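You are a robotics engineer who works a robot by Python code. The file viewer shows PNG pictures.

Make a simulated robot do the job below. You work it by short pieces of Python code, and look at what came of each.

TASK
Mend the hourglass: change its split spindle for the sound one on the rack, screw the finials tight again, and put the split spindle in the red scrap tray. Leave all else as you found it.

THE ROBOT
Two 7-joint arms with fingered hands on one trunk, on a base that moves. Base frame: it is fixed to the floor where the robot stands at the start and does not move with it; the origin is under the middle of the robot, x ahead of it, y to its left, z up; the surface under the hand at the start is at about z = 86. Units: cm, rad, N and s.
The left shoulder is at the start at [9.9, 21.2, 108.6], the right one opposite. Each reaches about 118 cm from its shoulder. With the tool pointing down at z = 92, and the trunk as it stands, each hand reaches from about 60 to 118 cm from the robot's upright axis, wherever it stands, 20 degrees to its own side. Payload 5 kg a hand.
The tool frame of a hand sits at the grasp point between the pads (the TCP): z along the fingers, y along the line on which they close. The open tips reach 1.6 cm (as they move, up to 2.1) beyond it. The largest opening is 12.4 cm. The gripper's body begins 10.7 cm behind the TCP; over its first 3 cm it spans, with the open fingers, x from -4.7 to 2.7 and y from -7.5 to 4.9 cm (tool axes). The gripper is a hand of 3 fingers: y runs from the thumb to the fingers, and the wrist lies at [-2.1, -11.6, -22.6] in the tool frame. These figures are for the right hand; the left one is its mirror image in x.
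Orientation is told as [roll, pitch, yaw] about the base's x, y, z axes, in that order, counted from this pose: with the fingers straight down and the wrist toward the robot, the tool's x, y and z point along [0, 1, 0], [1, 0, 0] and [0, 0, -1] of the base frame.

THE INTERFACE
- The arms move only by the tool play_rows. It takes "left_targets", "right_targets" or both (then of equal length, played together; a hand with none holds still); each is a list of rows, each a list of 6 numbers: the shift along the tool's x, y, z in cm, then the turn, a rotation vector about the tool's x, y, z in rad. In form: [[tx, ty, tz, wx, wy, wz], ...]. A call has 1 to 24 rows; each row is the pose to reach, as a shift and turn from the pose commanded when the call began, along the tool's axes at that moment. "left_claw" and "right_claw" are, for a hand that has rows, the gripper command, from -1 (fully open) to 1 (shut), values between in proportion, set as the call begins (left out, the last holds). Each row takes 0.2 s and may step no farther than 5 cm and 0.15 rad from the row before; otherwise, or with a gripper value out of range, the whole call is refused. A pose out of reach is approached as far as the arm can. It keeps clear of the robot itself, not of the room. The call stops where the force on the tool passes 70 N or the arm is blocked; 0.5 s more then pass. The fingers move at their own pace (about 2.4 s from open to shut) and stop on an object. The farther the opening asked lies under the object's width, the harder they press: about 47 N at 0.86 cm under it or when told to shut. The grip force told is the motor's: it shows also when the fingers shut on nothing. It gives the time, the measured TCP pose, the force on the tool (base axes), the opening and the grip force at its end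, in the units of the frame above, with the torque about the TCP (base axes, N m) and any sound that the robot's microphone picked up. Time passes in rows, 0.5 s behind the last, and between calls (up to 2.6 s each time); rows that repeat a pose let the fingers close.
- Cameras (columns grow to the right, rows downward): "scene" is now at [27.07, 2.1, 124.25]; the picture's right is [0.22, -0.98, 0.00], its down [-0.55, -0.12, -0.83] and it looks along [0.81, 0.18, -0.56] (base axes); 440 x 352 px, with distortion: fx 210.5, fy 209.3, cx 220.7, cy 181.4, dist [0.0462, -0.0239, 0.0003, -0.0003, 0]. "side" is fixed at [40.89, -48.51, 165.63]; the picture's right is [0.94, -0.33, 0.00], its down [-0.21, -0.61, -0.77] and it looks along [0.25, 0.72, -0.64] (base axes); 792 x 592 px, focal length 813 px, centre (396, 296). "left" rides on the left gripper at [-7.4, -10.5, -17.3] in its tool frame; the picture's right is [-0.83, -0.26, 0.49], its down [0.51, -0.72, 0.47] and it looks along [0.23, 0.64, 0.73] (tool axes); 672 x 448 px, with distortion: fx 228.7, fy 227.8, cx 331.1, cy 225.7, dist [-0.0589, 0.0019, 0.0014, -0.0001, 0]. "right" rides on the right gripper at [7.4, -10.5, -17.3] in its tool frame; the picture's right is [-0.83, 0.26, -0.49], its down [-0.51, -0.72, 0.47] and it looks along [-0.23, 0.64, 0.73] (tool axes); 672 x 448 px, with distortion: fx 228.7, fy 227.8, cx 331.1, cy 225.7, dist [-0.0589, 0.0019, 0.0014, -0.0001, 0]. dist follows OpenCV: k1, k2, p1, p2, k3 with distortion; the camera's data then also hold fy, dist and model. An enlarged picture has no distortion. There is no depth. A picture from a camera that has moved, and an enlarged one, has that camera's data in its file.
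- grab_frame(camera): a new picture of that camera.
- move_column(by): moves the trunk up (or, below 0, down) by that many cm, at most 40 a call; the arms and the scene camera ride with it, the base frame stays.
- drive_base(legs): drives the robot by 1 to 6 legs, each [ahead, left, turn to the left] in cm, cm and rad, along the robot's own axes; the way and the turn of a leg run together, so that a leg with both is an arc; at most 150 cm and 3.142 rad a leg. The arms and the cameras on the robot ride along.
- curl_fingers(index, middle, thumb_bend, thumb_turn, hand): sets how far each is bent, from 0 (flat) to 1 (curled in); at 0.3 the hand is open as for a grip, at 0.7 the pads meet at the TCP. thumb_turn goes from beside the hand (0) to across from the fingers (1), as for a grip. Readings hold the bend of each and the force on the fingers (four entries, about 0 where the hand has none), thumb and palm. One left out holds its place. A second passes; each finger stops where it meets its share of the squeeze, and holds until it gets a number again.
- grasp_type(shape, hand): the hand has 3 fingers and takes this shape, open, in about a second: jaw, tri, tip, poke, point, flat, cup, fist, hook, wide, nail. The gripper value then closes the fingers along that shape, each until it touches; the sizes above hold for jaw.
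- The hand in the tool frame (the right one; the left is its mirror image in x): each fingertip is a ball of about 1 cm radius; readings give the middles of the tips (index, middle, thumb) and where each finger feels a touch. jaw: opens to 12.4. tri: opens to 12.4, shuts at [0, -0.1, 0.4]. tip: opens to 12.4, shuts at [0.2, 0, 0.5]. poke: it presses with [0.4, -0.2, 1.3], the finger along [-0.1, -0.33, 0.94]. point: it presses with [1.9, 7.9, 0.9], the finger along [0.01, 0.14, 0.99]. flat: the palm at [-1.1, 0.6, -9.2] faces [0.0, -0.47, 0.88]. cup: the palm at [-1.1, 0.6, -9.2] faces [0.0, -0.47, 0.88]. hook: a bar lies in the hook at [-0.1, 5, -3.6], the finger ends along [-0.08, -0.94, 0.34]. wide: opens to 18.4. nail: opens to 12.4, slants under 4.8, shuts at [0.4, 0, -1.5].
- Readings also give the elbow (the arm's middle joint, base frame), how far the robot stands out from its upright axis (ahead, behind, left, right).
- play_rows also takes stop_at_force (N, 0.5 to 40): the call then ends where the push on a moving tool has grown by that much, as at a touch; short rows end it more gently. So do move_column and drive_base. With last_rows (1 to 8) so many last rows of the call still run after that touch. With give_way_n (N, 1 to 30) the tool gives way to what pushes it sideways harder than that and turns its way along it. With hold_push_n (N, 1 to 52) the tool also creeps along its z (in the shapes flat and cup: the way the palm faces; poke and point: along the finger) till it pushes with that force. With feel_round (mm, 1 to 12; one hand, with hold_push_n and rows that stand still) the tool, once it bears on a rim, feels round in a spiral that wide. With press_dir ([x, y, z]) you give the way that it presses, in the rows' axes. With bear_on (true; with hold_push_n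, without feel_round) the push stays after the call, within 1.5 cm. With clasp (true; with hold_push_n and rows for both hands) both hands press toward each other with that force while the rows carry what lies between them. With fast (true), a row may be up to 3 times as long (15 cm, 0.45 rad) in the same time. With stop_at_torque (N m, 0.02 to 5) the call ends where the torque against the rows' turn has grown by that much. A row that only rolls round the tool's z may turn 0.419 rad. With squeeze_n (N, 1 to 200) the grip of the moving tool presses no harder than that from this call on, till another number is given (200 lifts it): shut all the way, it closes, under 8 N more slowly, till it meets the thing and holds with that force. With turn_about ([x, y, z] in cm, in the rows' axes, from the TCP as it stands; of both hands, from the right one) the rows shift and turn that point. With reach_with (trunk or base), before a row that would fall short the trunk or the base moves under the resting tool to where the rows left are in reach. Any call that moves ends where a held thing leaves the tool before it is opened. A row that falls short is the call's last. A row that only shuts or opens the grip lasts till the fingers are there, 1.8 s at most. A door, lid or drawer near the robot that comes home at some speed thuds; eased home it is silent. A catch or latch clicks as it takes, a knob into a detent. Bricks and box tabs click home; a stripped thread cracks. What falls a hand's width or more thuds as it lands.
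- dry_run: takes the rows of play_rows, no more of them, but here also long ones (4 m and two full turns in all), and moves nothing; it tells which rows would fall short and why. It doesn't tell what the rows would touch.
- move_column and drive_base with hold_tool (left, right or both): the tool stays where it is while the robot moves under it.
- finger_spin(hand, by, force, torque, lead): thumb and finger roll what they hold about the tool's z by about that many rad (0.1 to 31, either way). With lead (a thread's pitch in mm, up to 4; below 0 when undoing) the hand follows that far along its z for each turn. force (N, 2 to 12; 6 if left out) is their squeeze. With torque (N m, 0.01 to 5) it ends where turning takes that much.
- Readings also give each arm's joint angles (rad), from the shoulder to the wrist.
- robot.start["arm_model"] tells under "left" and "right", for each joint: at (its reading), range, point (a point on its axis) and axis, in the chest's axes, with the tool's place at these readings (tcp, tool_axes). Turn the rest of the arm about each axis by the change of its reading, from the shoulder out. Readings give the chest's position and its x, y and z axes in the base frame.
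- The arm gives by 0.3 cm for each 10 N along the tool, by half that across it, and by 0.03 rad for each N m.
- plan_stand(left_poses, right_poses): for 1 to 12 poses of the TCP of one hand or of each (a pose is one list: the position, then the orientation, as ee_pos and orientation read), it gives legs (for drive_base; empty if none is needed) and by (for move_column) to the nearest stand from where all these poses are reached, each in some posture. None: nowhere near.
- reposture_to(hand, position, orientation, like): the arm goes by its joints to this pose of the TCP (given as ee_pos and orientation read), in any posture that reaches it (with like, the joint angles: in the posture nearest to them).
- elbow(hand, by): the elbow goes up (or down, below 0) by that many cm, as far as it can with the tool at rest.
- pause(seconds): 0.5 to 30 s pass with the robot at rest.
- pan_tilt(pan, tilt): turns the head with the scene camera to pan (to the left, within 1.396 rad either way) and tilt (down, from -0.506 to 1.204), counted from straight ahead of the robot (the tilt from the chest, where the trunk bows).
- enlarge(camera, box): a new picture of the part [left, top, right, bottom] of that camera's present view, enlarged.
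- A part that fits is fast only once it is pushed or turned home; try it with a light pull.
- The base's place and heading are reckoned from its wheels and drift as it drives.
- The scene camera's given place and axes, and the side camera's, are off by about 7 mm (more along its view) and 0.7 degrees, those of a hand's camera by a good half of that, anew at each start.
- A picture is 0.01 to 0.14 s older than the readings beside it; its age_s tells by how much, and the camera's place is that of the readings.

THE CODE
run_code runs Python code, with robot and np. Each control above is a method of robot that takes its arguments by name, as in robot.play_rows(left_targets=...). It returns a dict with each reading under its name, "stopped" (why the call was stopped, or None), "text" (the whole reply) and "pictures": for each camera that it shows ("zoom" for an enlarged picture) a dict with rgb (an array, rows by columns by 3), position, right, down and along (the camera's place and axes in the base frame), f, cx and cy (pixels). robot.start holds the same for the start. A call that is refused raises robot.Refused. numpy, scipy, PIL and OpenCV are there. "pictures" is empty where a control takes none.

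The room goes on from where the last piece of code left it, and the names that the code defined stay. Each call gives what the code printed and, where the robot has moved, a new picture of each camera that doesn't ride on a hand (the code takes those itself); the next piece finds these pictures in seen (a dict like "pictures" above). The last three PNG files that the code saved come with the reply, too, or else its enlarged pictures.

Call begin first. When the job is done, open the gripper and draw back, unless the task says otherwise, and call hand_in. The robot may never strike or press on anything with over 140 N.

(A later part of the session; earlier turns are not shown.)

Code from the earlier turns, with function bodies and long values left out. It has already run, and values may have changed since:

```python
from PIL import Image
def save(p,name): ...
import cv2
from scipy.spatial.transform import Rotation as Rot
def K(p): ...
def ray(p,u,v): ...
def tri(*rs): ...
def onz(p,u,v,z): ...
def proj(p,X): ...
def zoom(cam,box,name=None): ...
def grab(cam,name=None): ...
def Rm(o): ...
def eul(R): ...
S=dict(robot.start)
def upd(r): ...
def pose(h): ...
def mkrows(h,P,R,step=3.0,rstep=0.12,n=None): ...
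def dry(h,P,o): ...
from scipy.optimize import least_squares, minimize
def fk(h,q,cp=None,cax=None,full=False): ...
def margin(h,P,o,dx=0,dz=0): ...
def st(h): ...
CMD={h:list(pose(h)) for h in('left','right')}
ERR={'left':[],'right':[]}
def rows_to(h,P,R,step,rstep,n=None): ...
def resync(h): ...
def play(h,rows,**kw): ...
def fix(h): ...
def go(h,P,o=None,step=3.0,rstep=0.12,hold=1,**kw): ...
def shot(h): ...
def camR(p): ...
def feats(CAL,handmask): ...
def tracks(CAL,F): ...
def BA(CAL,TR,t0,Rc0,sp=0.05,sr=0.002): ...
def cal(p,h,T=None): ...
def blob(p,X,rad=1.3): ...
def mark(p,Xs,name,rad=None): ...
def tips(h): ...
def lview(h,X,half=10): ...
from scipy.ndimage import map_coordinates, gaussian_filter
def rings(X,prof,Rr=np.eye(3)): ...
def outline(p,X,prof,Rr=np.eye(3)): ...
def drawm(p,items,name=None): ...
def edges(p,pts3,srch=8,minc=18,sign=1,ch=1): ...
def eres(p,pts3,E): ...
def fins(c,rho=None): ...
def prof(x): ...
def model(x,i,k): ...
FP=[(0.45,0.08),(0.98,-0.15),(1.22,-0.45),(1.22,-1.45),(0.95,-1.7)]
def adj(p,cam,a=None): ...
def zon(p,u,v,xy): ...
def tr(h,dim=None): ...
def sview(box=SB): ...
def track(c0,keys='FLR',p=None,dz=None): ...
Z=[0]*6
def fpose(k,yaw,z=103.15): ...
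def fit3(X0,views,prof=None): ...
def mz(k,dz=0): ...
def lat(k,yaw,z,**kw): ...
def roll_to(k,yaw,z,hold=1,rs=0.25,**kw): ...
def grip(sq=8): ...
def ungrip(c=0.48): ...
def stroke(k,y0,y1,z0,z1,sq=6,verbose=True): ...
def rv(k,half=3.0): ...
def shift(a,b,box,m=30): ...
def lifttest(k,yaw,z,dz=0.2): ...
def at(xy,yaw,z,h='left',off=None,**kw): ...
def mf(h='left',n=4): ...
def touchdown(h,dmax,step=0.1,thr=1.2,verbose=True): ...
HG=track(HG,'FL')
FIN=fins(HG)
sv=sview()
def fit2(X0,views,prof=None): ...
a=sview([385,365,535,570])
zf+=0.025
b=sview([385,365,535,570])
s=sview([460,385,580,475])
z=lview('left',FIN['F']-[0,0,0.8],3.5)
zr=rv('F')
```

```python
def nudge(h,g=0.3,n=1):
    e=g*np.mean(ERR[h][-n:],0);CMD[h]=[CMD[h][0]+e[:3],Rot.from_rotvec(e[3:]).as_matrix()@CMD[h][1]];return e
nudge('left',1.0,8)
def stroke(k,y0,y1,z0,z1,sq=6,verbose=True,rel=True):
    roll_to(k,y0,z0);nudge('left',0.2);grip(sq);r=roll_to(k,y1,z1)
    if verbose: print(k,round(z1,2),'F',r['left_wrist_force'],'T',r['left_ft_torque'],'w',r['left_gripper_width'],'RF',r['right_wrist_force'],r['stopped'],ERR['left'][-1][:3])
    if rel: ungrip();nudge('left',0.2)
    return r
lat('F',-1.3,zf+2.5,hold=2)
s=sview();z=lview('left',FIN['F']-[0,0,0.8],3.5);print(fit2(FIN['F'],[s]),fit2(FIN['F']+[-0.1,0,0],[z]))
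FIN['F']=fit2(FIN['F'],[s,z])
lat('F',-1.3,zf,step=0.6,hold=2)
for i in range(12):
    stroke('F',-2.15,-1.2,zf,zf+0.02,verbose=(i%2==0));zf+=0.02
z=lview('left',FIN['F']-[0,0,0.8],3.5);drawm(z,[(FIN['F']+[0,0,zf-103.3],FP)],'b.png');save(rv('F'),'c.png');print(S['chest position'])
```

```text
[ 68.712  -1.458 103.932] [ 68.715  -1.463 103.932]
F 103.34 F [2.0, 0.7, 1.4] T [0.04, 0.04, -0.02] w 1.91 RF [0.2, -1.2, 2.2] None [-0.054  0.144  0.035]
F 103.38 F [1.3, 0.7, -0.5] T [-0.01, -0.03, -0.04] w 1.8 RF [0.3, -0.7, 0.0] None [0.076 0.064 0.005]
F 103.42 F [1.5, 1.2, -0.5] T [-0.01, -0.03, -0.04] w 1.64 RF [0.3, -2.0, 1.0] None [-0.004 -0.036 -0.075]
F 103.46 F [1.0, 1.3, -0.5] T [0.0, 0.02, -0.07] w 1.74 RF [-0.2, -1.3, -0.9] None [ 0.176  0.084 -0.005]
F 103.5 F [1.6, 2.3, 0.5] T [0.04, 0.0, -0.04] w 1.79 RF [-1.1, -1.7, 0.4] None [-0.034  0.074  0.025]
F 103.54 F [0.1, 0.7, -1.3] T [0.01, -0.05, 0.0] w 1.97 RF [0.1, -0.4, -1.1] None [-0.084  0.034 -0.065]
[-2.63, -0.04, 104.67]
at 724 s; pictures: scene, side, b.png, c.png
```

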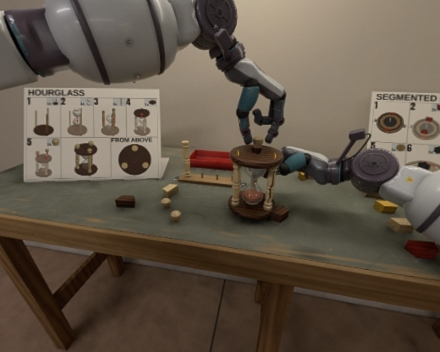

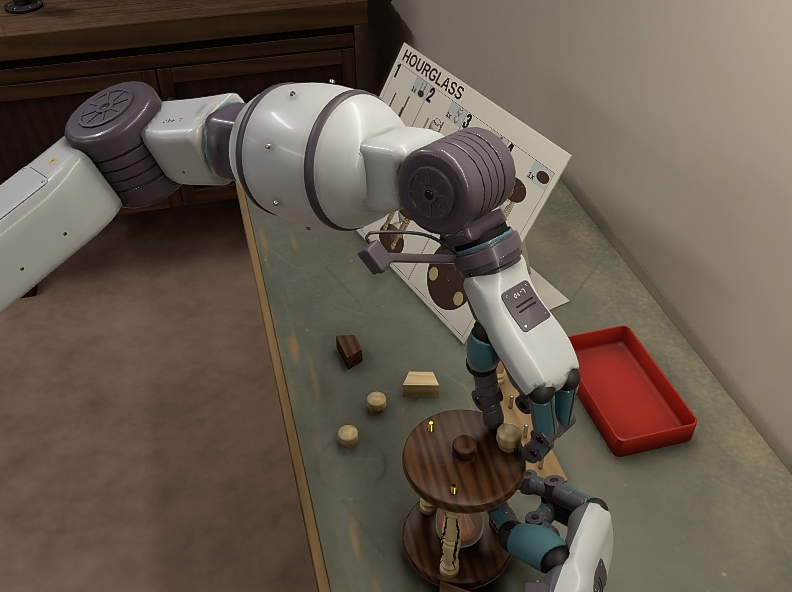

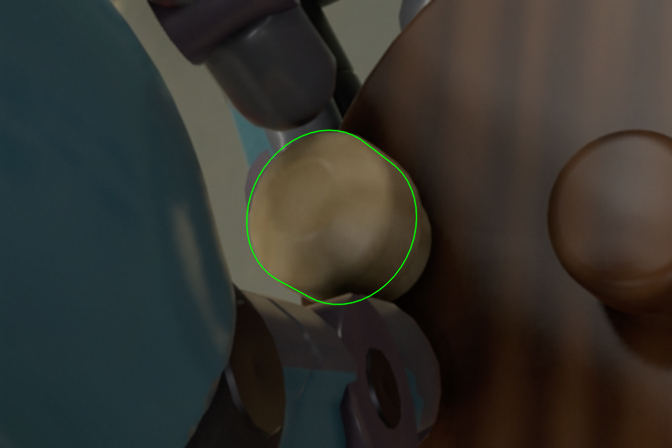

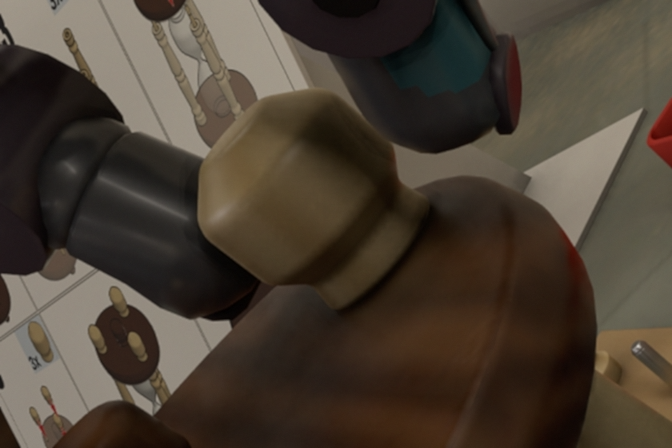

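```python
save(sview([385,400,560,592]),'a.png')
zoom('scene',[215,130,310,230],'b.png')
z=lview('right',np.array([64,-3,93.]),11);save(z,'c.png');st('right');print(S.get('right_touch'),S['right_finger forces'])
```

```text
right pos [68.73, -1.73, 95.0] ori [1.302, -0.002, 0.255] F [1.0, 0.3, -1.4] T [0.02, 0.01, -0.02] w 0.82 ff 14.9 tips [[0.36, 1.21, 0.44], [-1.13, -0.2, -7.05], [0.11, -1.62, 0.26]] q [1.897, 0.88, -1.187, 1.751, -1.005, 0.494, -2.512]
[[0.31, 0.83, 0.54], None, [0.1, -1.12, 0.42]] [14.1, 0.1, 0.0, 0.0, 13.7, 0.0]
at 724 s; pictures: a.png, b.png, c.png
```

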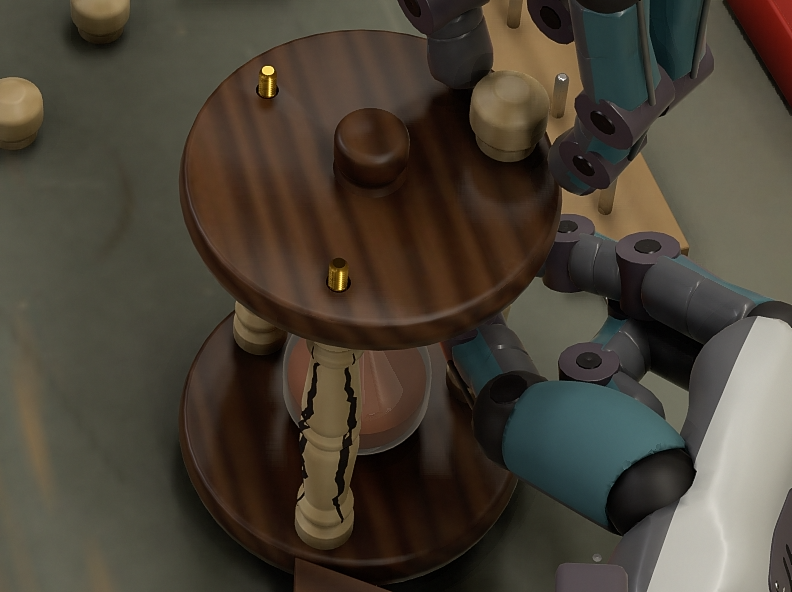

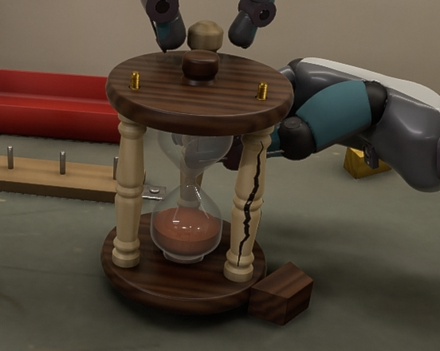

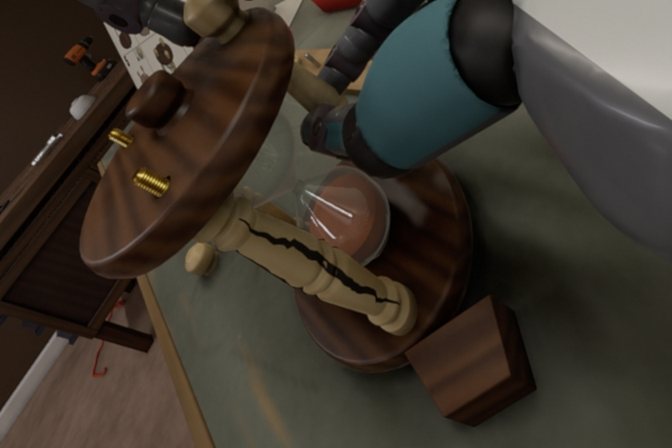

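```python
s=sview([385,400,560,592])
# rod tip height from an earlier view
for zt in (102.7,102.85,103.0): print(zt,onz(sv,243,451,zt),onz(sv,348,157,zt))
ZR=102.85
Rr=onz(s,338,262,ZR);Lr=onz(s,268,71,ZR);print(Rr,Lr,np.linalg.norm(Rr-Lr),np.linalg.norm(Rr[:2]-FIN['F'][:2]),np.linalg.norm(Lr[:2]-FIN['F'][:2]))
def from_pts(d):
    f=lambda c:np.concatenate([fins(c)[k][:2]-np.array(X)[:2] for k,X in d.items()])
    r=least_squares(f,HG);return r.x,r.fun
print(from_pts({'R':Rr,'L':Lr,'F':FIN['F']}))
lat('F',-1.2,zf+3,step=0.7)
play('right',[[0,0.1,0,0,0,0]]*4,right_claw=0.6);st('right')
play('right',[[0,0.1,-0.5*(i+1),0,0,0] for i in range(5)]+[[0,0.1,-3.5-i,0,0,0] for i in range(4)]);st('right')
save(sview([385,400,560,592]),'a.png')
```

```text
102.7 [ 60.711  -0.606 102.7  ] [ 65.447   5.833 102.7  ]
102.85 [ 60.663  -0.72  102.85 ] [ 65.388   5.703 102.85 ]
103.0 [ 60.616  -0.835 103.   ] [ 65.33    5.573 103.   ]
[ 61.366  -5.059 102.85 ] [ 62.084   2.818 102.85 ] 7.908911066697749 8.180422604876988 7.890312982242817
(array([64.054, -1.234, -0.07 ]), array([ 0.101, -0.013, -0.059,  0.108, -0.041, -0.095]))
right pos [68.92, -1.76, 95.05] ori [1.302, -0.004, 0.255] F [0.4, 0.9, 0.5] T [-0.05, 0.01, -0.06] w 2.5 ff 0.1 tips [[0.2, 2.22, 0.47], [-1.26, -0.27, -6.12], [0.06, -2.4, 0.38]] q [1.885, 0.876, -1.183, 1.745, -1.002, 0.496, -2.525]
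right pos [70.53, -7.87, 96.69] ori [1.302, -0.004, 0.253] F [0.6, -0.5, -1.2] T [0.02, 0.01, 0.02] w 2.45 ff 0.0 tips [[0.23, 2.21, 0.54], [-1.14, -0.49, -5.68], [0.06, -2.4, 0.38]] q [1.845, 0.915, -1.077, 1.674, -0.916, 0.623, -2.621]
at 730 s; pictures: scene, side, a.png
```

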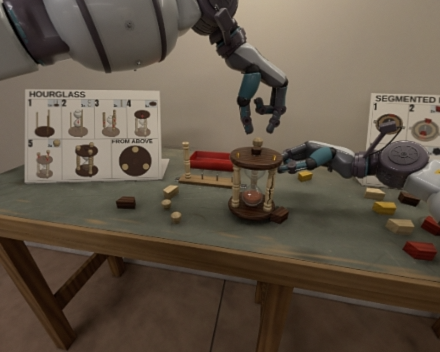

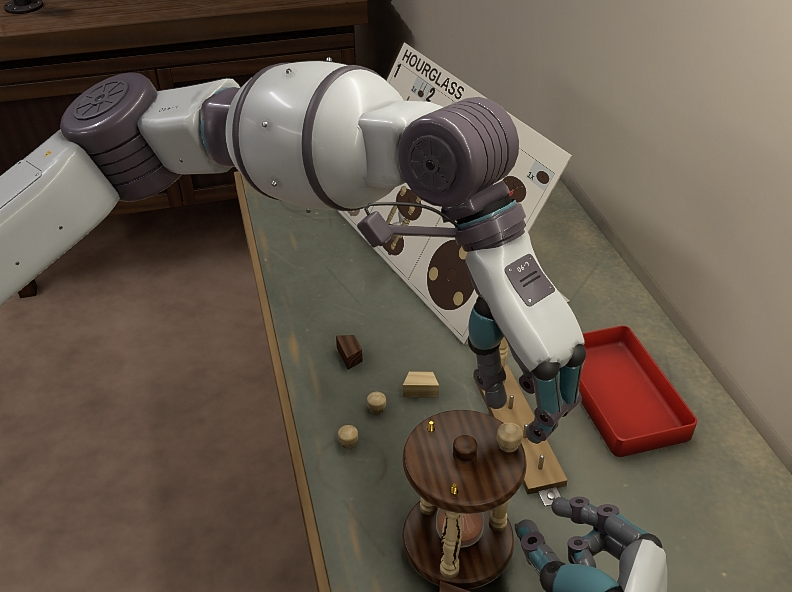

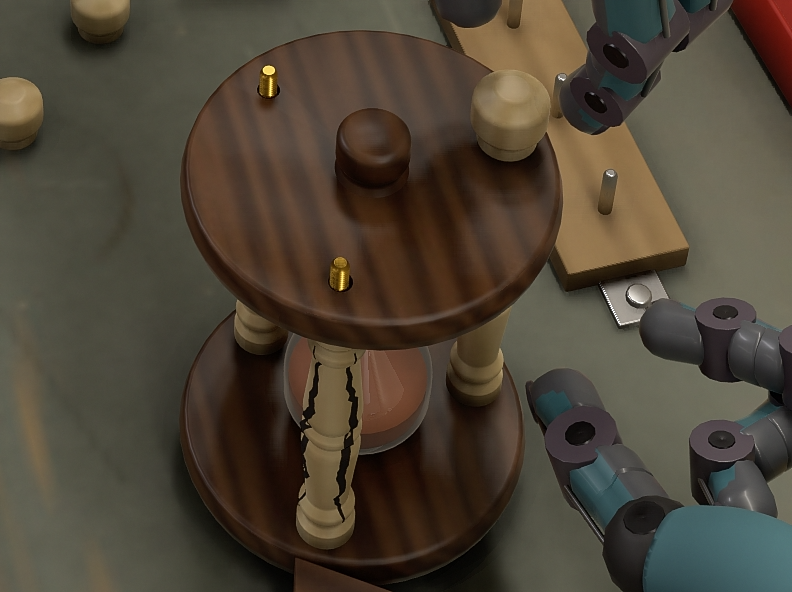

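```python
ZR=102.7
s=sview([385,400,560,592])
Rr=onz(s,340,261,ZR);Lr=onz(s,269,70,ZR);Ff=fit2(FIN['F']+[0,0,0.2],[s])
HG,e=from_pts({'R':Rr,'L':Lr,'F':Ff});print(HG,e,Ff);FIN=fins(HG)
go('right',CMD['right'][0]+[-1,-4,1])
r=upd(robot.move_column(by=5,hold_tool='both'));print(r['stopped'],S['chest position'],pose('left')[0]-CMD['left'][0],pose('right')[0]-CMD['right'][0])
oH=[1.3,0,-0.1];RH=Rm(oH)
def hpose(k,z=95.3): return np.r_[FIN[k][:2],z]-RH@np.array([0.15,-0.18,0.42])
PF=hpose('R');print(PF,dry('right',PF,oH))
go('right',PF-RH[:,2]*9,oH,hold=2,right_claw=0.42);print(ERR['right'][-1]);nudge('right',0.6)
go('right',PF-RH[:,2]*6,oH,hold=2);print(ERR['right'][-1]);nudge('right',0.5)
go('right',PF-RH[:,2]*3,oH,hold=2);print(ERR['right'][-1]);nudge('right',0.4);st('right')
print(fk('right',S['right_joint angles'],full=True)[2])
z=lview('right',np.r_[FIN['R'][:2],95.3],6)
mark(z,tips('right')+[np.r_[FIN['R'][:2],zz] for zz in (89,92,95.3,98)],'a.png',1.0)
zoom('scene',[215,140,330,240],'b.png');
```

```text
[64.14  -1.162 -0.082] [ 0.018 -0.027 -0.019  0.053  0.001 -0.025] [ 68.752  -1.516 104.132]
None [-3.74, 0.03, 109.67] [ 0.106 -0.036  0.035] [-0.013  0.049 -0.195]
[61.64  -5.428 95.268] every row is in reach
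right fingertips at the last pose, as now bent (base frame): [[63.8, -5.1, 95.5], [60.5, -11.1, 95.8], [59.2, -4.8, 95.3]]
[-0.074  0.056 -0.195  0.     0.001  0.006]
[ 0.028 -0.05   0.067  0.001  0.001 -0.004]
[ 0.019 -0.086  0.04   0.001  0.001 -0.004]
right pos [61.37, -8.39, 96.11] ori [1.301, 0.001, -0.104] F [-0.6, -0.3, 0.6] T [-0.02, -0.04, -0.01] w 3.36 ff 0.1 tips [[0.14, 2.87, 0.51], [-1.14, -0.49, -5.68], [0.01, -2.91, 0.45]] q [1.752, 1.145, -1.239, 2.129, -2.311, 0.283, -1.18]
[[ -2.205 -12.815 108.437]
 [ -2.178 -21.185 108.436]
 [  3.199 -34.245 105.856]
 [ 19.031 -63.283  99.531]
 [ 30.091 -53.787  99.198]
 [ 47.45  -29.298  99.976]
 [ 51.173 -25.417  98.801]]
at 736 s; pictures: scene, side, a.png, b.png
```

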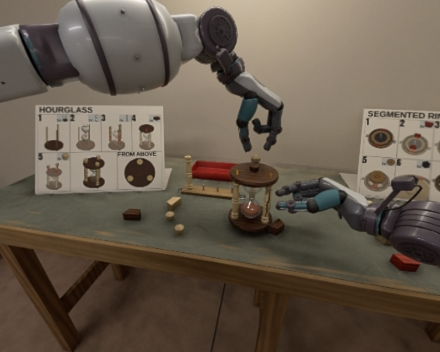

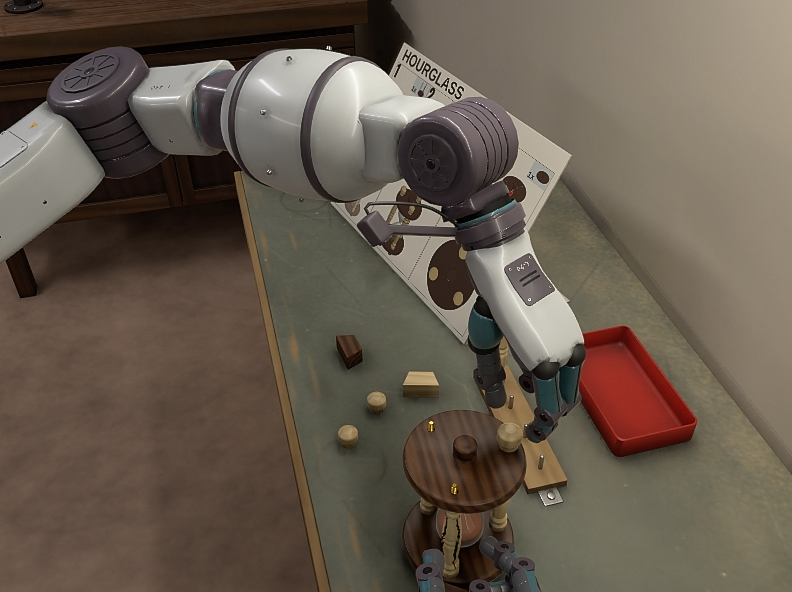

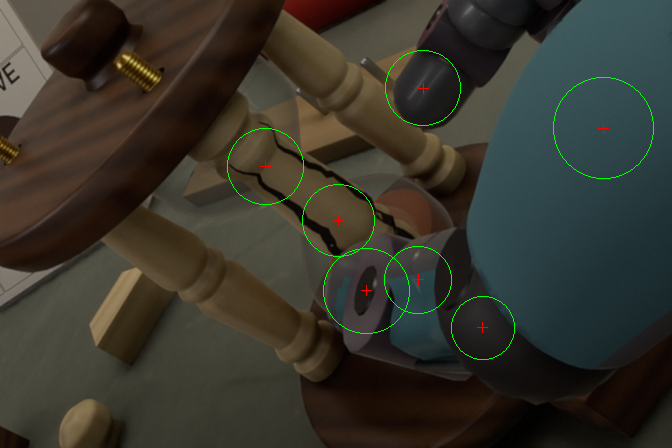

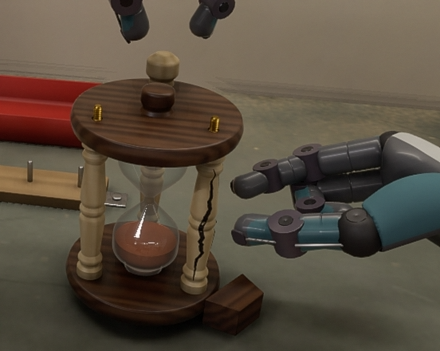

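```python
go('right',PF,step=0.6,hold=2);print(ERR['right'][-1])
r=play('right',[Z]*5,right_claw=1.0,squeeze_n=4)
r=play('right',[Z]*3,right_claw=1.0,squeeze_n=10);st('right');print(r.get('right_touch'))
s=sview([385,400,560,592]);save(s,'a.png')
Ff=fit2(FIN['F']+[0,0,0.2],[s]);print(Ff)
lat('F',-1.4,zf+2.5,hold=2);nudge('left',0.4);lat('F',-1.2,zf+2.4,hold=2);nudge('left',0.3)
z=lview('left',FIN['F']-[0,0,0.6],3.5);zr=lview('right',FIN['F']-[0,0,1],4.5);print(fit2(Ff,[z]),fit3(Ff,[s,z,zr]))
drawm(zr,[(Ff,FP)],'b.png');
```

```text
[-0.1    0.008 -0.038  0.001  0.002  0.001]
right pos [61.53, -5.45, 95.24] ori [1.301, 0.002, -0.102] F [-1.0, -0.7, -1.2] T [0.0, 0.05, -0.01] w 0.97 ff 9.9 tips [[0.3, 1.4, 0.6], [-1.18, -0.36, -7.08], [-0.11, -1.81, 0.42]] q [1.719, 1.084, -1.211, 2.128, -2.419, 0.332, -1.096]
[[0.39, 0.85, 0.64], None, [0.04, -1.1, 0.62]]
[ 68.751  -1.515 104.132]
[ 68.734  -1.446 104.132] [ 68.758  -1.486 104.125]
at 743 s; pictures: scene, side, a.png, b.png
```

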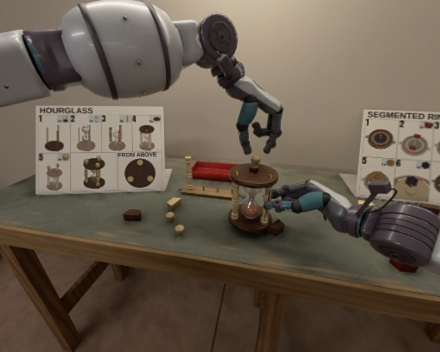

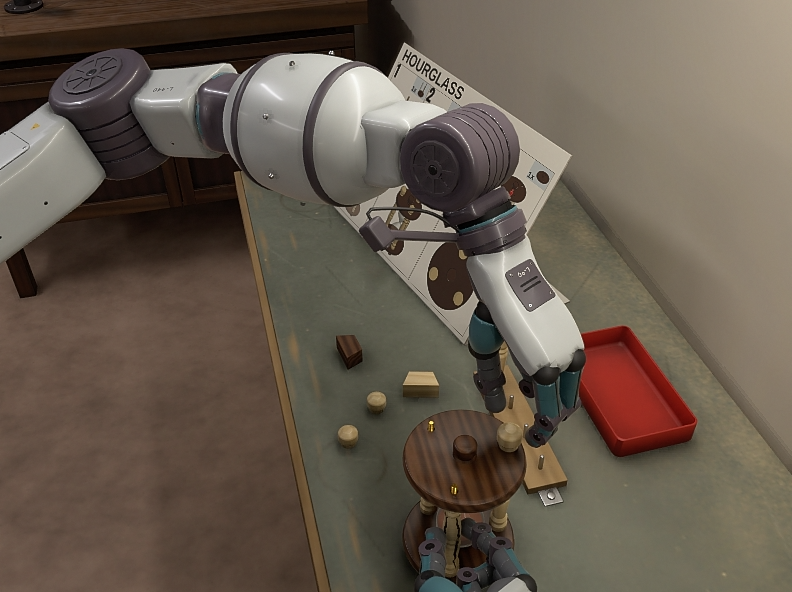

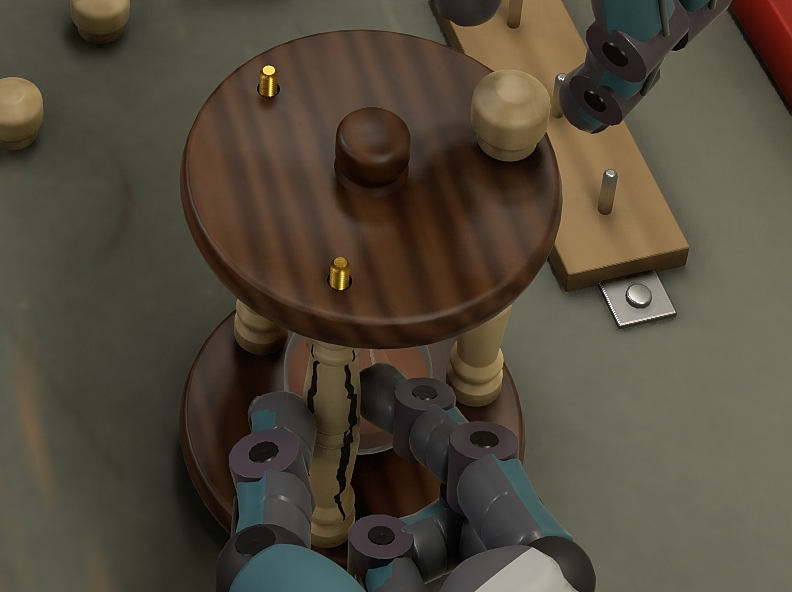

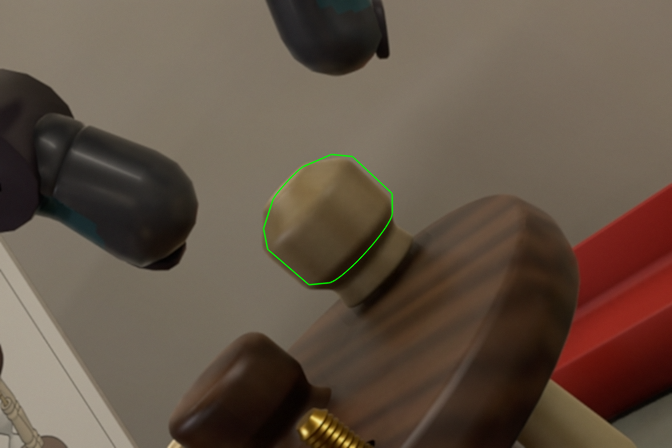

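```python
FIN['F'][:2]=[68.75,-1.49]
zf=103.52
lat('F',-1.2,zf,step=0.6,hold=2)
s0=sview([385,400,560,592])
def drift():
    s=sview([385,400,560,592]);return shift(s0,s,(290,240,400,345),40)[0],shift(s0,s,(215,45,310,130),40)[0]
okk=True
for i in range(10):
    stroke('F',-2.05,-0.8,zf,zf+0.025,verbose=(i%2==0));zf+=0.025
    d=drift();print(d,end=' ')
    if max(np.linalg.norm(d[0]),np.linalg.norm(d[1]))>14: okk=False;break
if okk:
  for i in range(7):
    stroke('F',-2.05,-0.8,zf,zf+0.025,rel=False,verbose=False);zf+=0.025;f0=S['left_wrist_force']
    a,b,f=lifttest('F',-0.8,zf,0.2);s1,q1=shift(a,b,(480,180,650,400));s2,q2=shift(a,b,(170,110,330,300))
    print(i,round(zf,2),f0,f,s1,s2,q2,drift())
    if np.linalg.norm(s2-s1)>6.5: print('free');break
    roll_to('F',-0.8,zf);ungrip()
  Image.fromarray(np.hstack([a['rgb'],b['rgb']])).save('a.png')
save(sview([385,400,560,592]),'b.png');print(S['chest position'])
```

```text
F 103.55 F [1.4, 1.9, 0.0] T [-0.01, -0.05, -0.05] w 1.92 RF [-1.5, -1.2, -1.6] None [0.147 0.175 0.055]
(array([-1, -3]), array([ 4, -2])) (array([ 0, -7]), array([11, -6])) F 103.6 F [-0.1, -1.0, -1.4] T [0.0, 0.0, -0.04] w 2.08 RF [1.0, 0.0, -0.4] None [-0.063  0.015 -0.025]
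(array([ 1, -9]), array([ 7, -8])) (array([ -2, -12]), array([ 14, -11])) [-3.99, 0.02, 109.91]
at 778 s; pictures: scene, side, b.png
```

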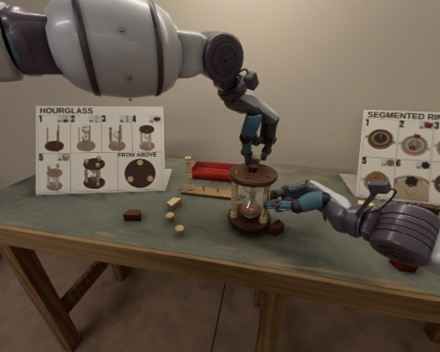

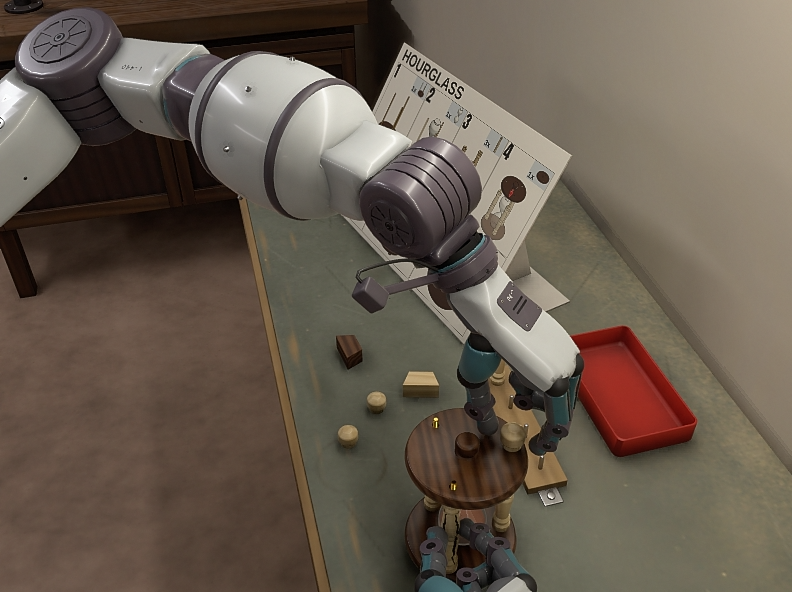

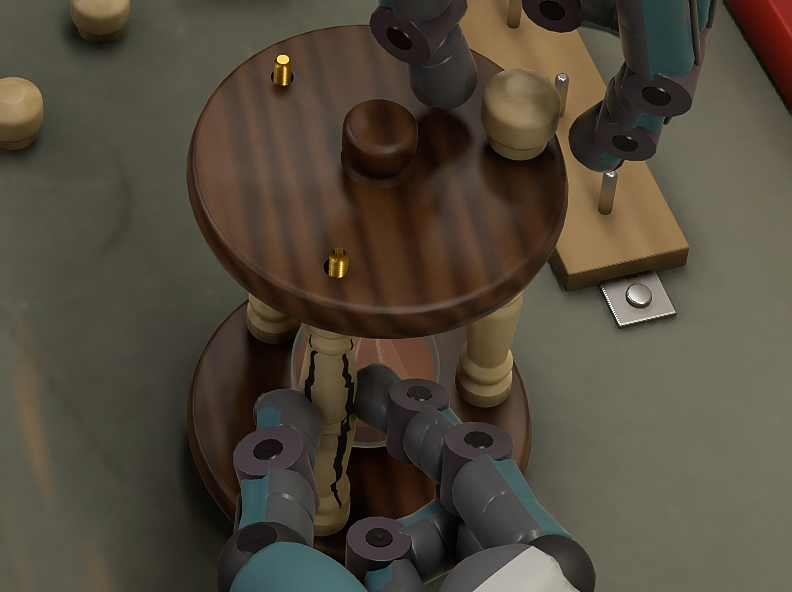

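```python
st('right');print(S.get('right_touch'),S['right_finger forces'])
z=lview('right',np.r_[FIN['R'][:2],98],8);save(z,'a.png')
zoom('scene',[220,145,300,240],'b.png');save(rv('F'),'c.png')
```

```text
right pos [61.54, -5.45, 95.24] ori [1.3, 0.001, -0.102] F [0.1, -1.2, -1.0] T [0.03, 0.02, -0.02] w 0.75 ff 10.3 tips [[0.37, 1.31, 0.56], [-1.23, -0.31, -7.18], [0.04, -1.67, 0.3]] q [1.7, 1.079, -1.199, 2.124, -2.421, 0.333, -1.107]
[[0.36, 0.72, 0.67], None, [0.06, -0.98, 0.63]] [10.2, 0.1, 0.0, 0.0, 9.2, 0.0]
at 778 s; pictures: a.png, b.png, c.png
```

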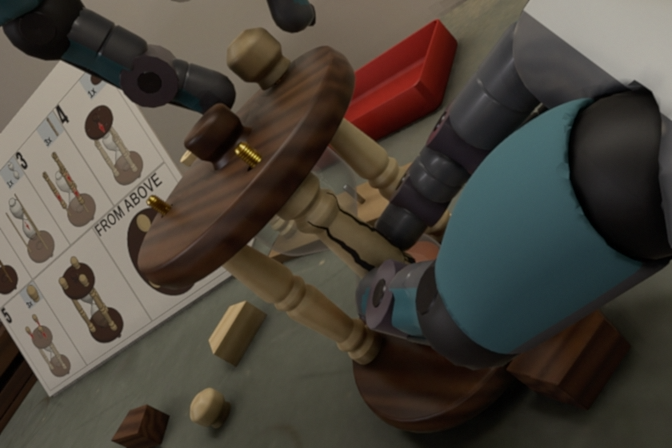

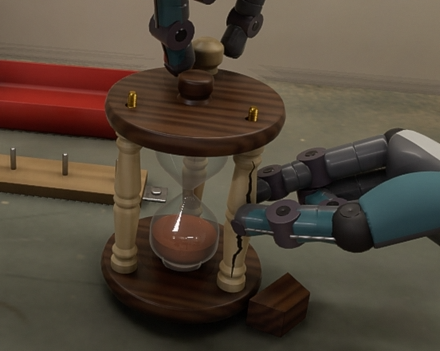

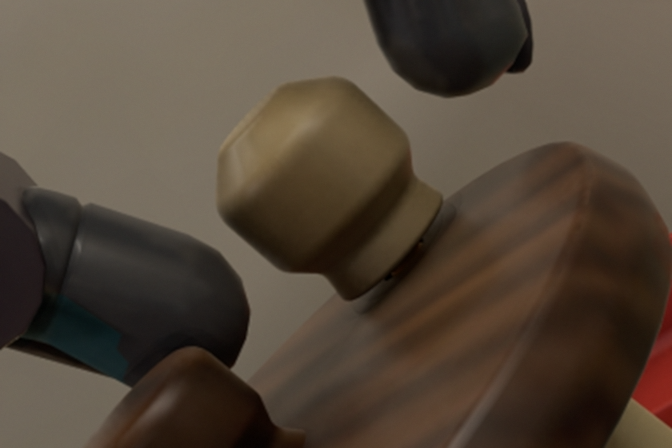

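```python
play('right',[Z]*4,right_claw=0.52)
lat('F',-0.8,zf+3,step=0.7,hold=2);nudge('left',0.3)
RB=[385,400,560,592]
def rodtip(p,X,zt=None):
    # brass blob near X; returns tip by model fit of the blob's upper end
    zt=ZR if zt is None else zt
    u,v=proj(p,np.r_[X[:2],zt]);sc=p['f']/np.linalg.norm(np.r_[X[:2],zt]-p['position'])
    prof=[(0.2,0),(0.3,-0.15),(0.3,-0.8)]
    im=p['rgb'].astype(float);g=np.clip(im[...,1]-im[...,2]*1.0,0,255)*((im[...,1]>0.55*im[...,0]))
    best=None;g=gaussian_filter(np.minimum(g,45),0.6)
    poly=outline(p,np.r_[X[:2],zt],prof);R_=int(sc*1.6);M=int(sc*0.9)
    T=np.zeros((2*R_+1,2*R_+1),'u1');cv2.fillPoly(T,[np.round((poly-[round(u),round(v)]+R_)*16).astype(np.int32)],255,cv2.LINE_AA,4)
    T=T.astype('f4')/255;D_=cv2.dilate(T,np.ones((7,7),'u1'))-T
    T=T/T.sum()-D_/D_.sum()
    c=cv2.filter2D(g.astype('f4'),-1,T);x0,y0=int(round(u))-M,int(round(v))-M
    w=c[max(0,y0):y0+2*M+1,max(0,x0):x0+2*M+1];j,i=np.unravel_index(np.argmax(w),w.shape)
    du=max(0,x0)+i-round(u);dv=max(0,y0)+j-round(v)
    return onz(p,u+du,v+dv,zt)
s=sview(RB)
Rr=rodtip(s,FIN['R']);Lr=rodtip(s,FIN['L']);Ff=fit2(FIN['F']+[0.2,0,0.3],[s])
HG,e=from_pts({'R':Rr,'L':Lr,'F':Ff});print(HG,e,Ff)
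mark(s,[Rr,Lr],'a.png');FIN=fins(HG)
def hpose(k,z=95.3): return np.r_[FIN[k][:2],z]-RH@np.array([0.15,-0.18,0.35])
PF=hpose('R');go('right',PF,oH,step=0.3,hold=2);print(ERR['right'][-1])
r=play('right',[Z]*6,right_claw=1.0,squeeze_n=4);st('right');print(r.get('right_touch'))
s0=sview(RB);print(rodtip(s0,FIN['R']),rodtip(s0,FIN['L']),FIN)
```

```text
[64.426 -1.053 -0.142] [ 0.048 -0.002 -0.022  0.043 -0.025 -0.041] [ 69.033  -1.669 104.232]
[-0.048  0.057  0.111  0.     0.001 -0.002]
right pos [61.64, -5.02, 95.36] ori [1.3, 0.001, -0.102] F [-0.7, -0.1, -0.2] T [0.01, -0.01, 0.02] w 1.43 ff 4.1 tips [[0.32, 1.5, 0.55], [-1.19, -0.4, -6.58], [-0.06, -2.07, 0.3]] q [1.7, 1.07, -1.196, 2.122, -2.423, 0.34, -1.105]
[[0.31, 0.7, 0.57], None, [0.01, -1.19, 0.55]]
[ 61.54   -4.681 102.7  ] [ 62.751   3.182 102.7  ] {'F': array([ 69.007,  -1.709, 103.932]), 'L': array([ 62.702,   3.243, 103.932]), 'R': array([ 61.567,  -4.694, 103.932])}
at 785 s; pictures: scene, side, a.png
```

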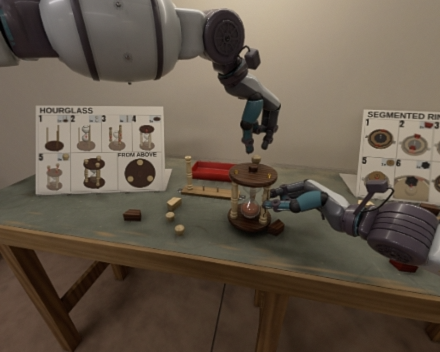

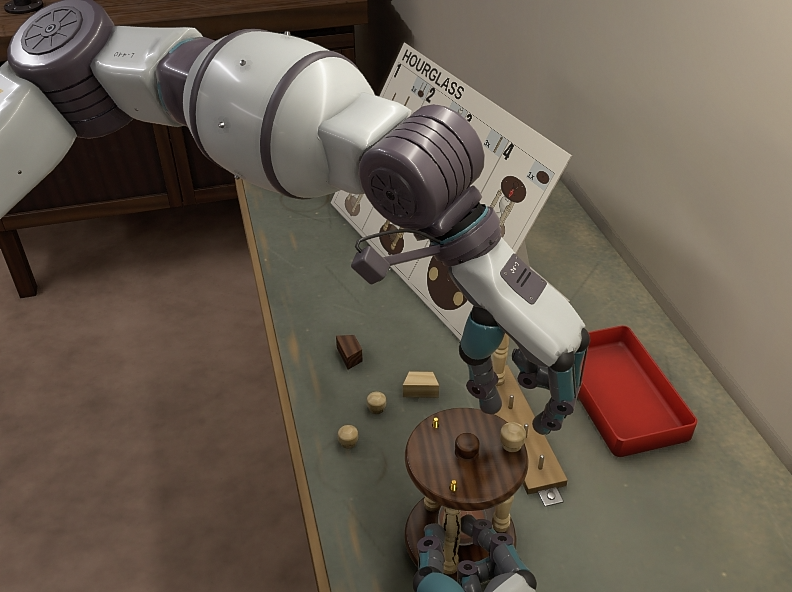

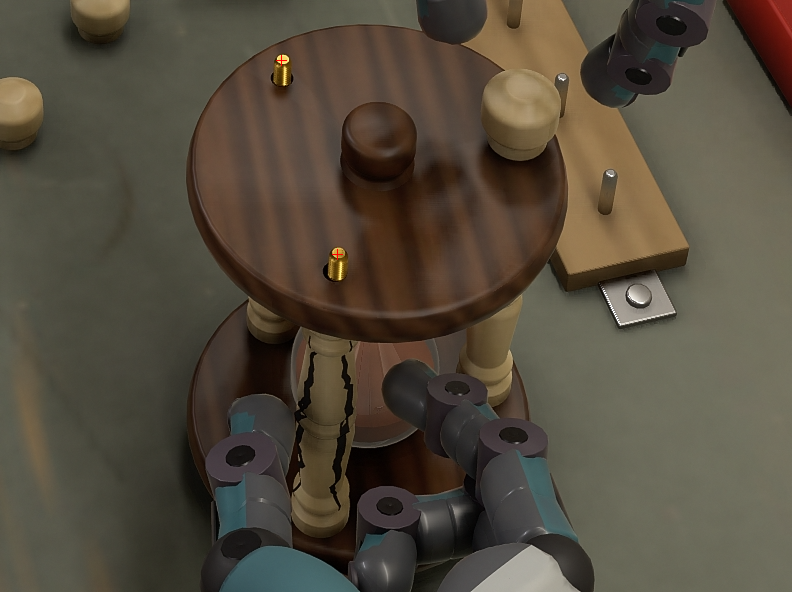

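```python
def retrack(dzF=0.3):
    global HG,FIN
    s=sview(RB);Rr=rodtip(s,FIN['R']);Lr=rodtip(s,FIN['L'])
    c,e=from_pts({'R':Rr,'L':Lr});return c,np.abs(e).max()
FIN['F'][:2]=Ff[:2]
lat('F',-0.9,zf,step=0.6,hold=2)
free=False
for i in range(13):
    test=i>=6
    stroke('F',-2.05,-0.85,zf,zf+0.024,rel=not test,verbose=(i%3==0),sq=5);zf+=0.024
    if test:
        f0=S['left_wrist_force']
        a,b,f=lifttest('F',-0.85,zf,0.2);s1,q1=shift(a,b,(480,180,650,400));s2,q2=shift(a,b,(190,110,330,280))
        print(i,round(zf,2),f0,f,s1,s2,q2)
        if np.linalg.norm(s2-s1)>6.5: print('free');free=True;break
        roll_to('F',-0.85,zf);ungrip()
    c,e=retrack();print('   ',c,round(e,2))
    if np.linalg.norm(c[:2]-HG[:2])>0.5 or e>0.15: break
if test: Image.fromarray(np.hstack([a['rgb'],b['rgb']])).save('a.png')
save(sview(RB),'b.png');print(S['chest position'])
```

```text
F 103.64 F [0.4, -0.1, 0.7] T [0.0, -0.02, -0.02] w 1.68 RF [-0.2, 0.1, -1.0] None [ 0.126  0.133 -0.064]
    [64.663 -0.967 -0.162] 0.04
STOPPED stopped in row 10 (right hand): the held thing left the tool; the commanded pose is now the measured one
    [64.975 -0.452 -0.3  ] 0.03
[-3.88, 0.05, 109.76]
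at 804 s; pictures: scene, side, b.png
```

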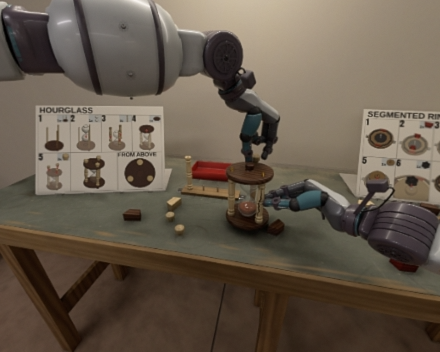

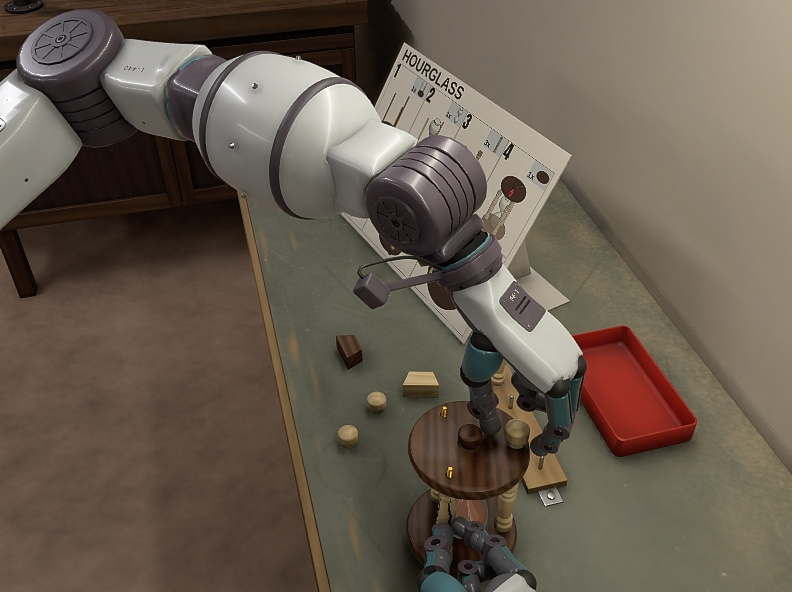

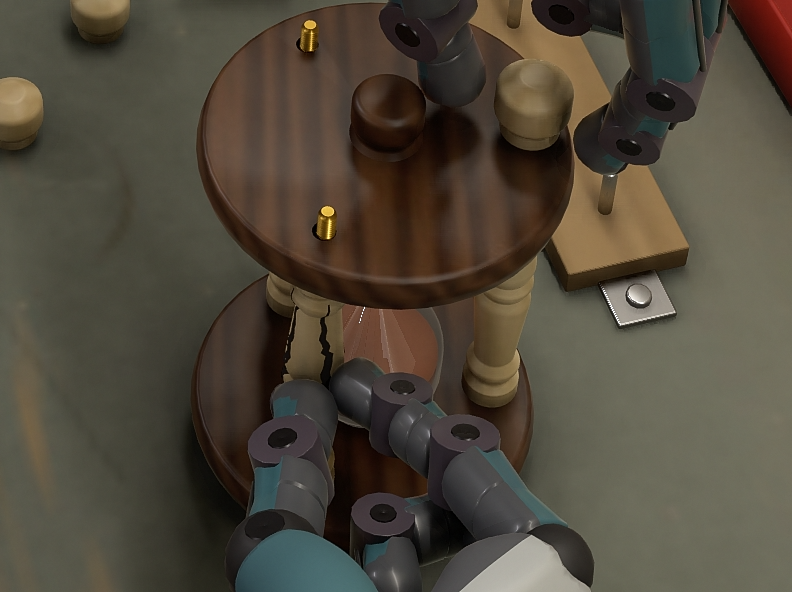

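```python
resync('right');st('right');print(S.get('right_touch'));st('left')
lat('F',-0.9,zf+3,step=0.7,hold=2);nudge('left',0.5)
lat('F',-1.2,zf+2.6,hold=2);nudge('left',0.4)
s=sview(RB);Rr=rodtip(s,FIN['R']+[-0.2,0.8,0]);Lr=rodtip(s,FIN['L']+[0.8,0.4,0]);Ff=fit2(FIN['F']+[0.35,-0.1,0.35],[s])
HG,e=from_pts({'R':Rr,'L':Lr,'F':Ff});print(HG,e,Ff);FIN=fins(HG)
mark(s,[Rr,Lr],'a.png')
z=lview('left',FIN['F']-[0,0,0.6],3.5);zr=lview('right',FIN['F']-[0,0,1],4.5);print(fit2(Ff,[z]),fit3(Ff,[s,z,zr]))
zoom('scene',[220,145,300,240],'b.png')
save(lview('right',np.r_[FIN['R'][:2],96],6),'c.png')
```

```text
right pos [61.63, -5.05, 95.36] ori [1.301, 0.0, -0.102] F [0.2, -1.9, -0.7] T [0.04, -0.01, 0.01] w 0.33 ff 2.5 tips [[0.37, 0.71, 0.51], [-1.18, -0.44, -6.46], [-0.04, -1.19, 0.26]] q [1.716, 1.073, -1.211, 2.124, -2.433, 0.335, -1.089]
[[0.4, 0.02, 0.79], None, [0.24, -0.48, 0.83]]
left pos [69.18, -1.74, 104.02] ori [0.0, -0.003, -0.851] F [0.0, 0.0, 0.7] T [-0.01, -0.03, 0.01] w 3.23 ff 0.1 tips [[-0.14, 2.63, 0.51], [1.25, -0.39, -5.65], [-0.04, -2.64, 0.4]] q [2.649, 0.557, -1.827, 1.609, 1.834, -0.909, 0.185]
[64.942 -0.242 -0.312] [ 0.014 -0.02  -0.016  0.051  0.002 -0.031] [ 69.344  -1.632 104.282]
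[ 69.363  -1.574 104.282] [ 69.371  -1.601 104.263]
at 807 s; pictures: scene, side, a.png, b.png, c.png
```

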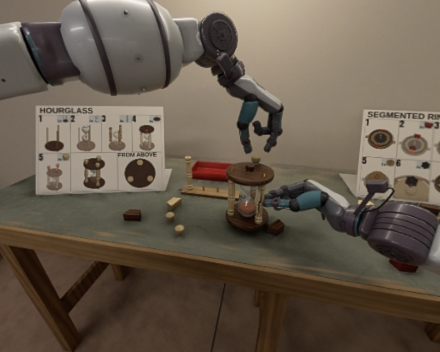

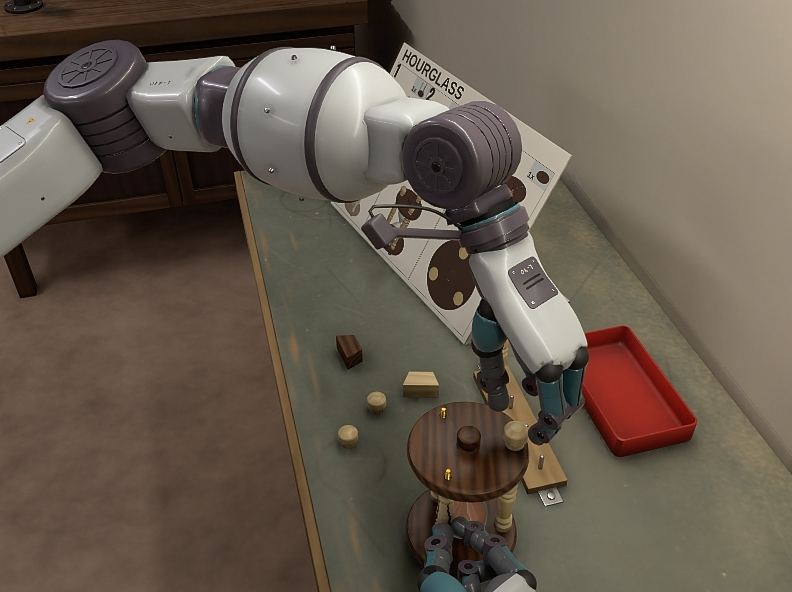

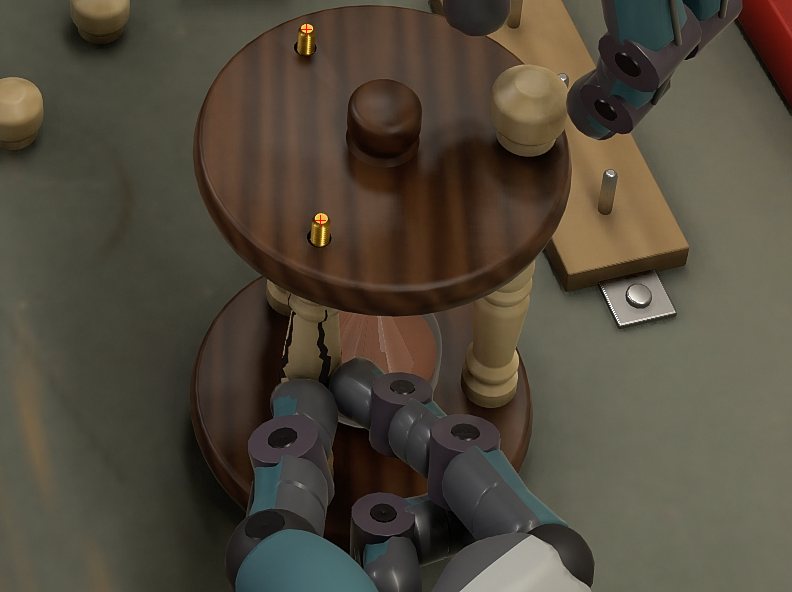

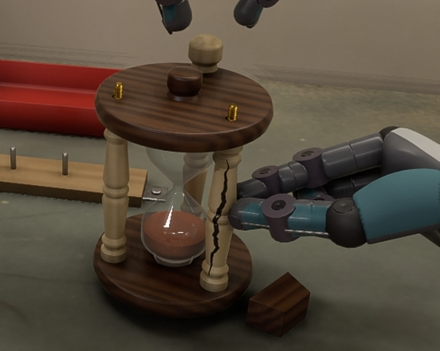

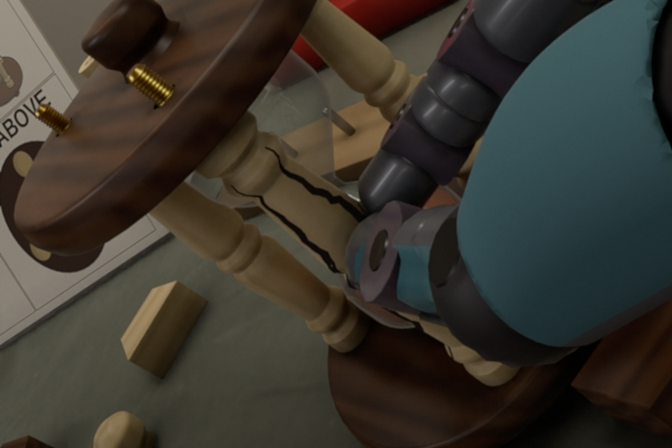

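```python
play('right',[[0,0,-0.1*(i+1),0,0,0] for i in range(6)]+[[0,0,-0.6,0,0,0]]*2);st('right');print(S.get('right_touch'))
def measure(dzF,useleft=True):
    global HG,FIN
    s=sview(RB);Rr=rodtip(s,FIN['R']);Lr=rodtip(s,FIN['L'])
    c,e=from_pts({'R':Rr,'L':Lr});Ff=fit2(fins(c)['F']+[0,0,dzF],[s])
    HG,e=from_pts({'R':Rr,'L':Lr,'F':Ff});FIN=fins(HG);return s,Ff,np.abs(e).max()
s,Ff,e=measure(0.35);print(HG,Ff,e)
lat('F',-1.0,zf,step=0.6,hold=2)
free=False
for i in range(3):
    stroke('F',-2.05,-0.95,zf,zf+0.022,sq=5);zf+=0.022
    h0=HG.copy();s,Ff,e=measure(zf-103.3);print('   ',HG,Ff,round(e,2))
    if np.linalg.norm(h0[:2]-HG[:2])>0.4 or e>0.15: break
save(s,'b.png');save(rv('F'),'a.png')
```

```text
STOPPED stopped in row 4 (right hand): the held thing left the tool; the commanded pose is now the measured one
right pos [61.62, -5.39, 95.38] ori [1.301, 0.0, -0.102] F [0.8, -0.4, 0.7] T [0.01, 0.02, -0.02] w 0.21 ff 2.9 tips [[0.37, 0.59, 0.49], [-1.18, -0.44, -6.46], [-0.04, -1.19, 0.26]] q [1.714, 1.079, -1.213, 2.122, -2.429, 0.33, -1.093]
[None, None, [0.2, -0.61, 0.94]]
[64.765 -0.417 -0.31 ] [ 69.179  -1.791 104.282] 0.049605329275514976
F 103.69 F [-0.5, 0.1, 0.2] T [0.03, 0.0, 0.01] w 1.93 RF [0.8, -1.1, 0.2] None [ 0.083 -0.117 -0.01 ]
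    [64.854 -0.569 -0.402] [ 69.106  -2.345 104.322] 0.05
F 103.71 F [0.5, -1.5, -0.4] T [-0.04, -0.03, -0.01] w 1.87 RF [0.6, -1.6, -0.2] None [ 0.051 -0.049 -0.082]
    [64.952 -0.686 -0.442] [ 69.121  -2.629 104.344] 0.05
F 103.73 F [0.7, -0.4, 0.6] T [-0.04, -0.01, 0.0] w 2.09 RF [0.1, -0.2, -0.1] None [ 0.029 -0.072 -0.064]
    [65.157 -0.995 -0.514] [ 69.07   -3.355 104.366] 0.17
at 839 s; pictures: scene, side, b.png, a.png
```

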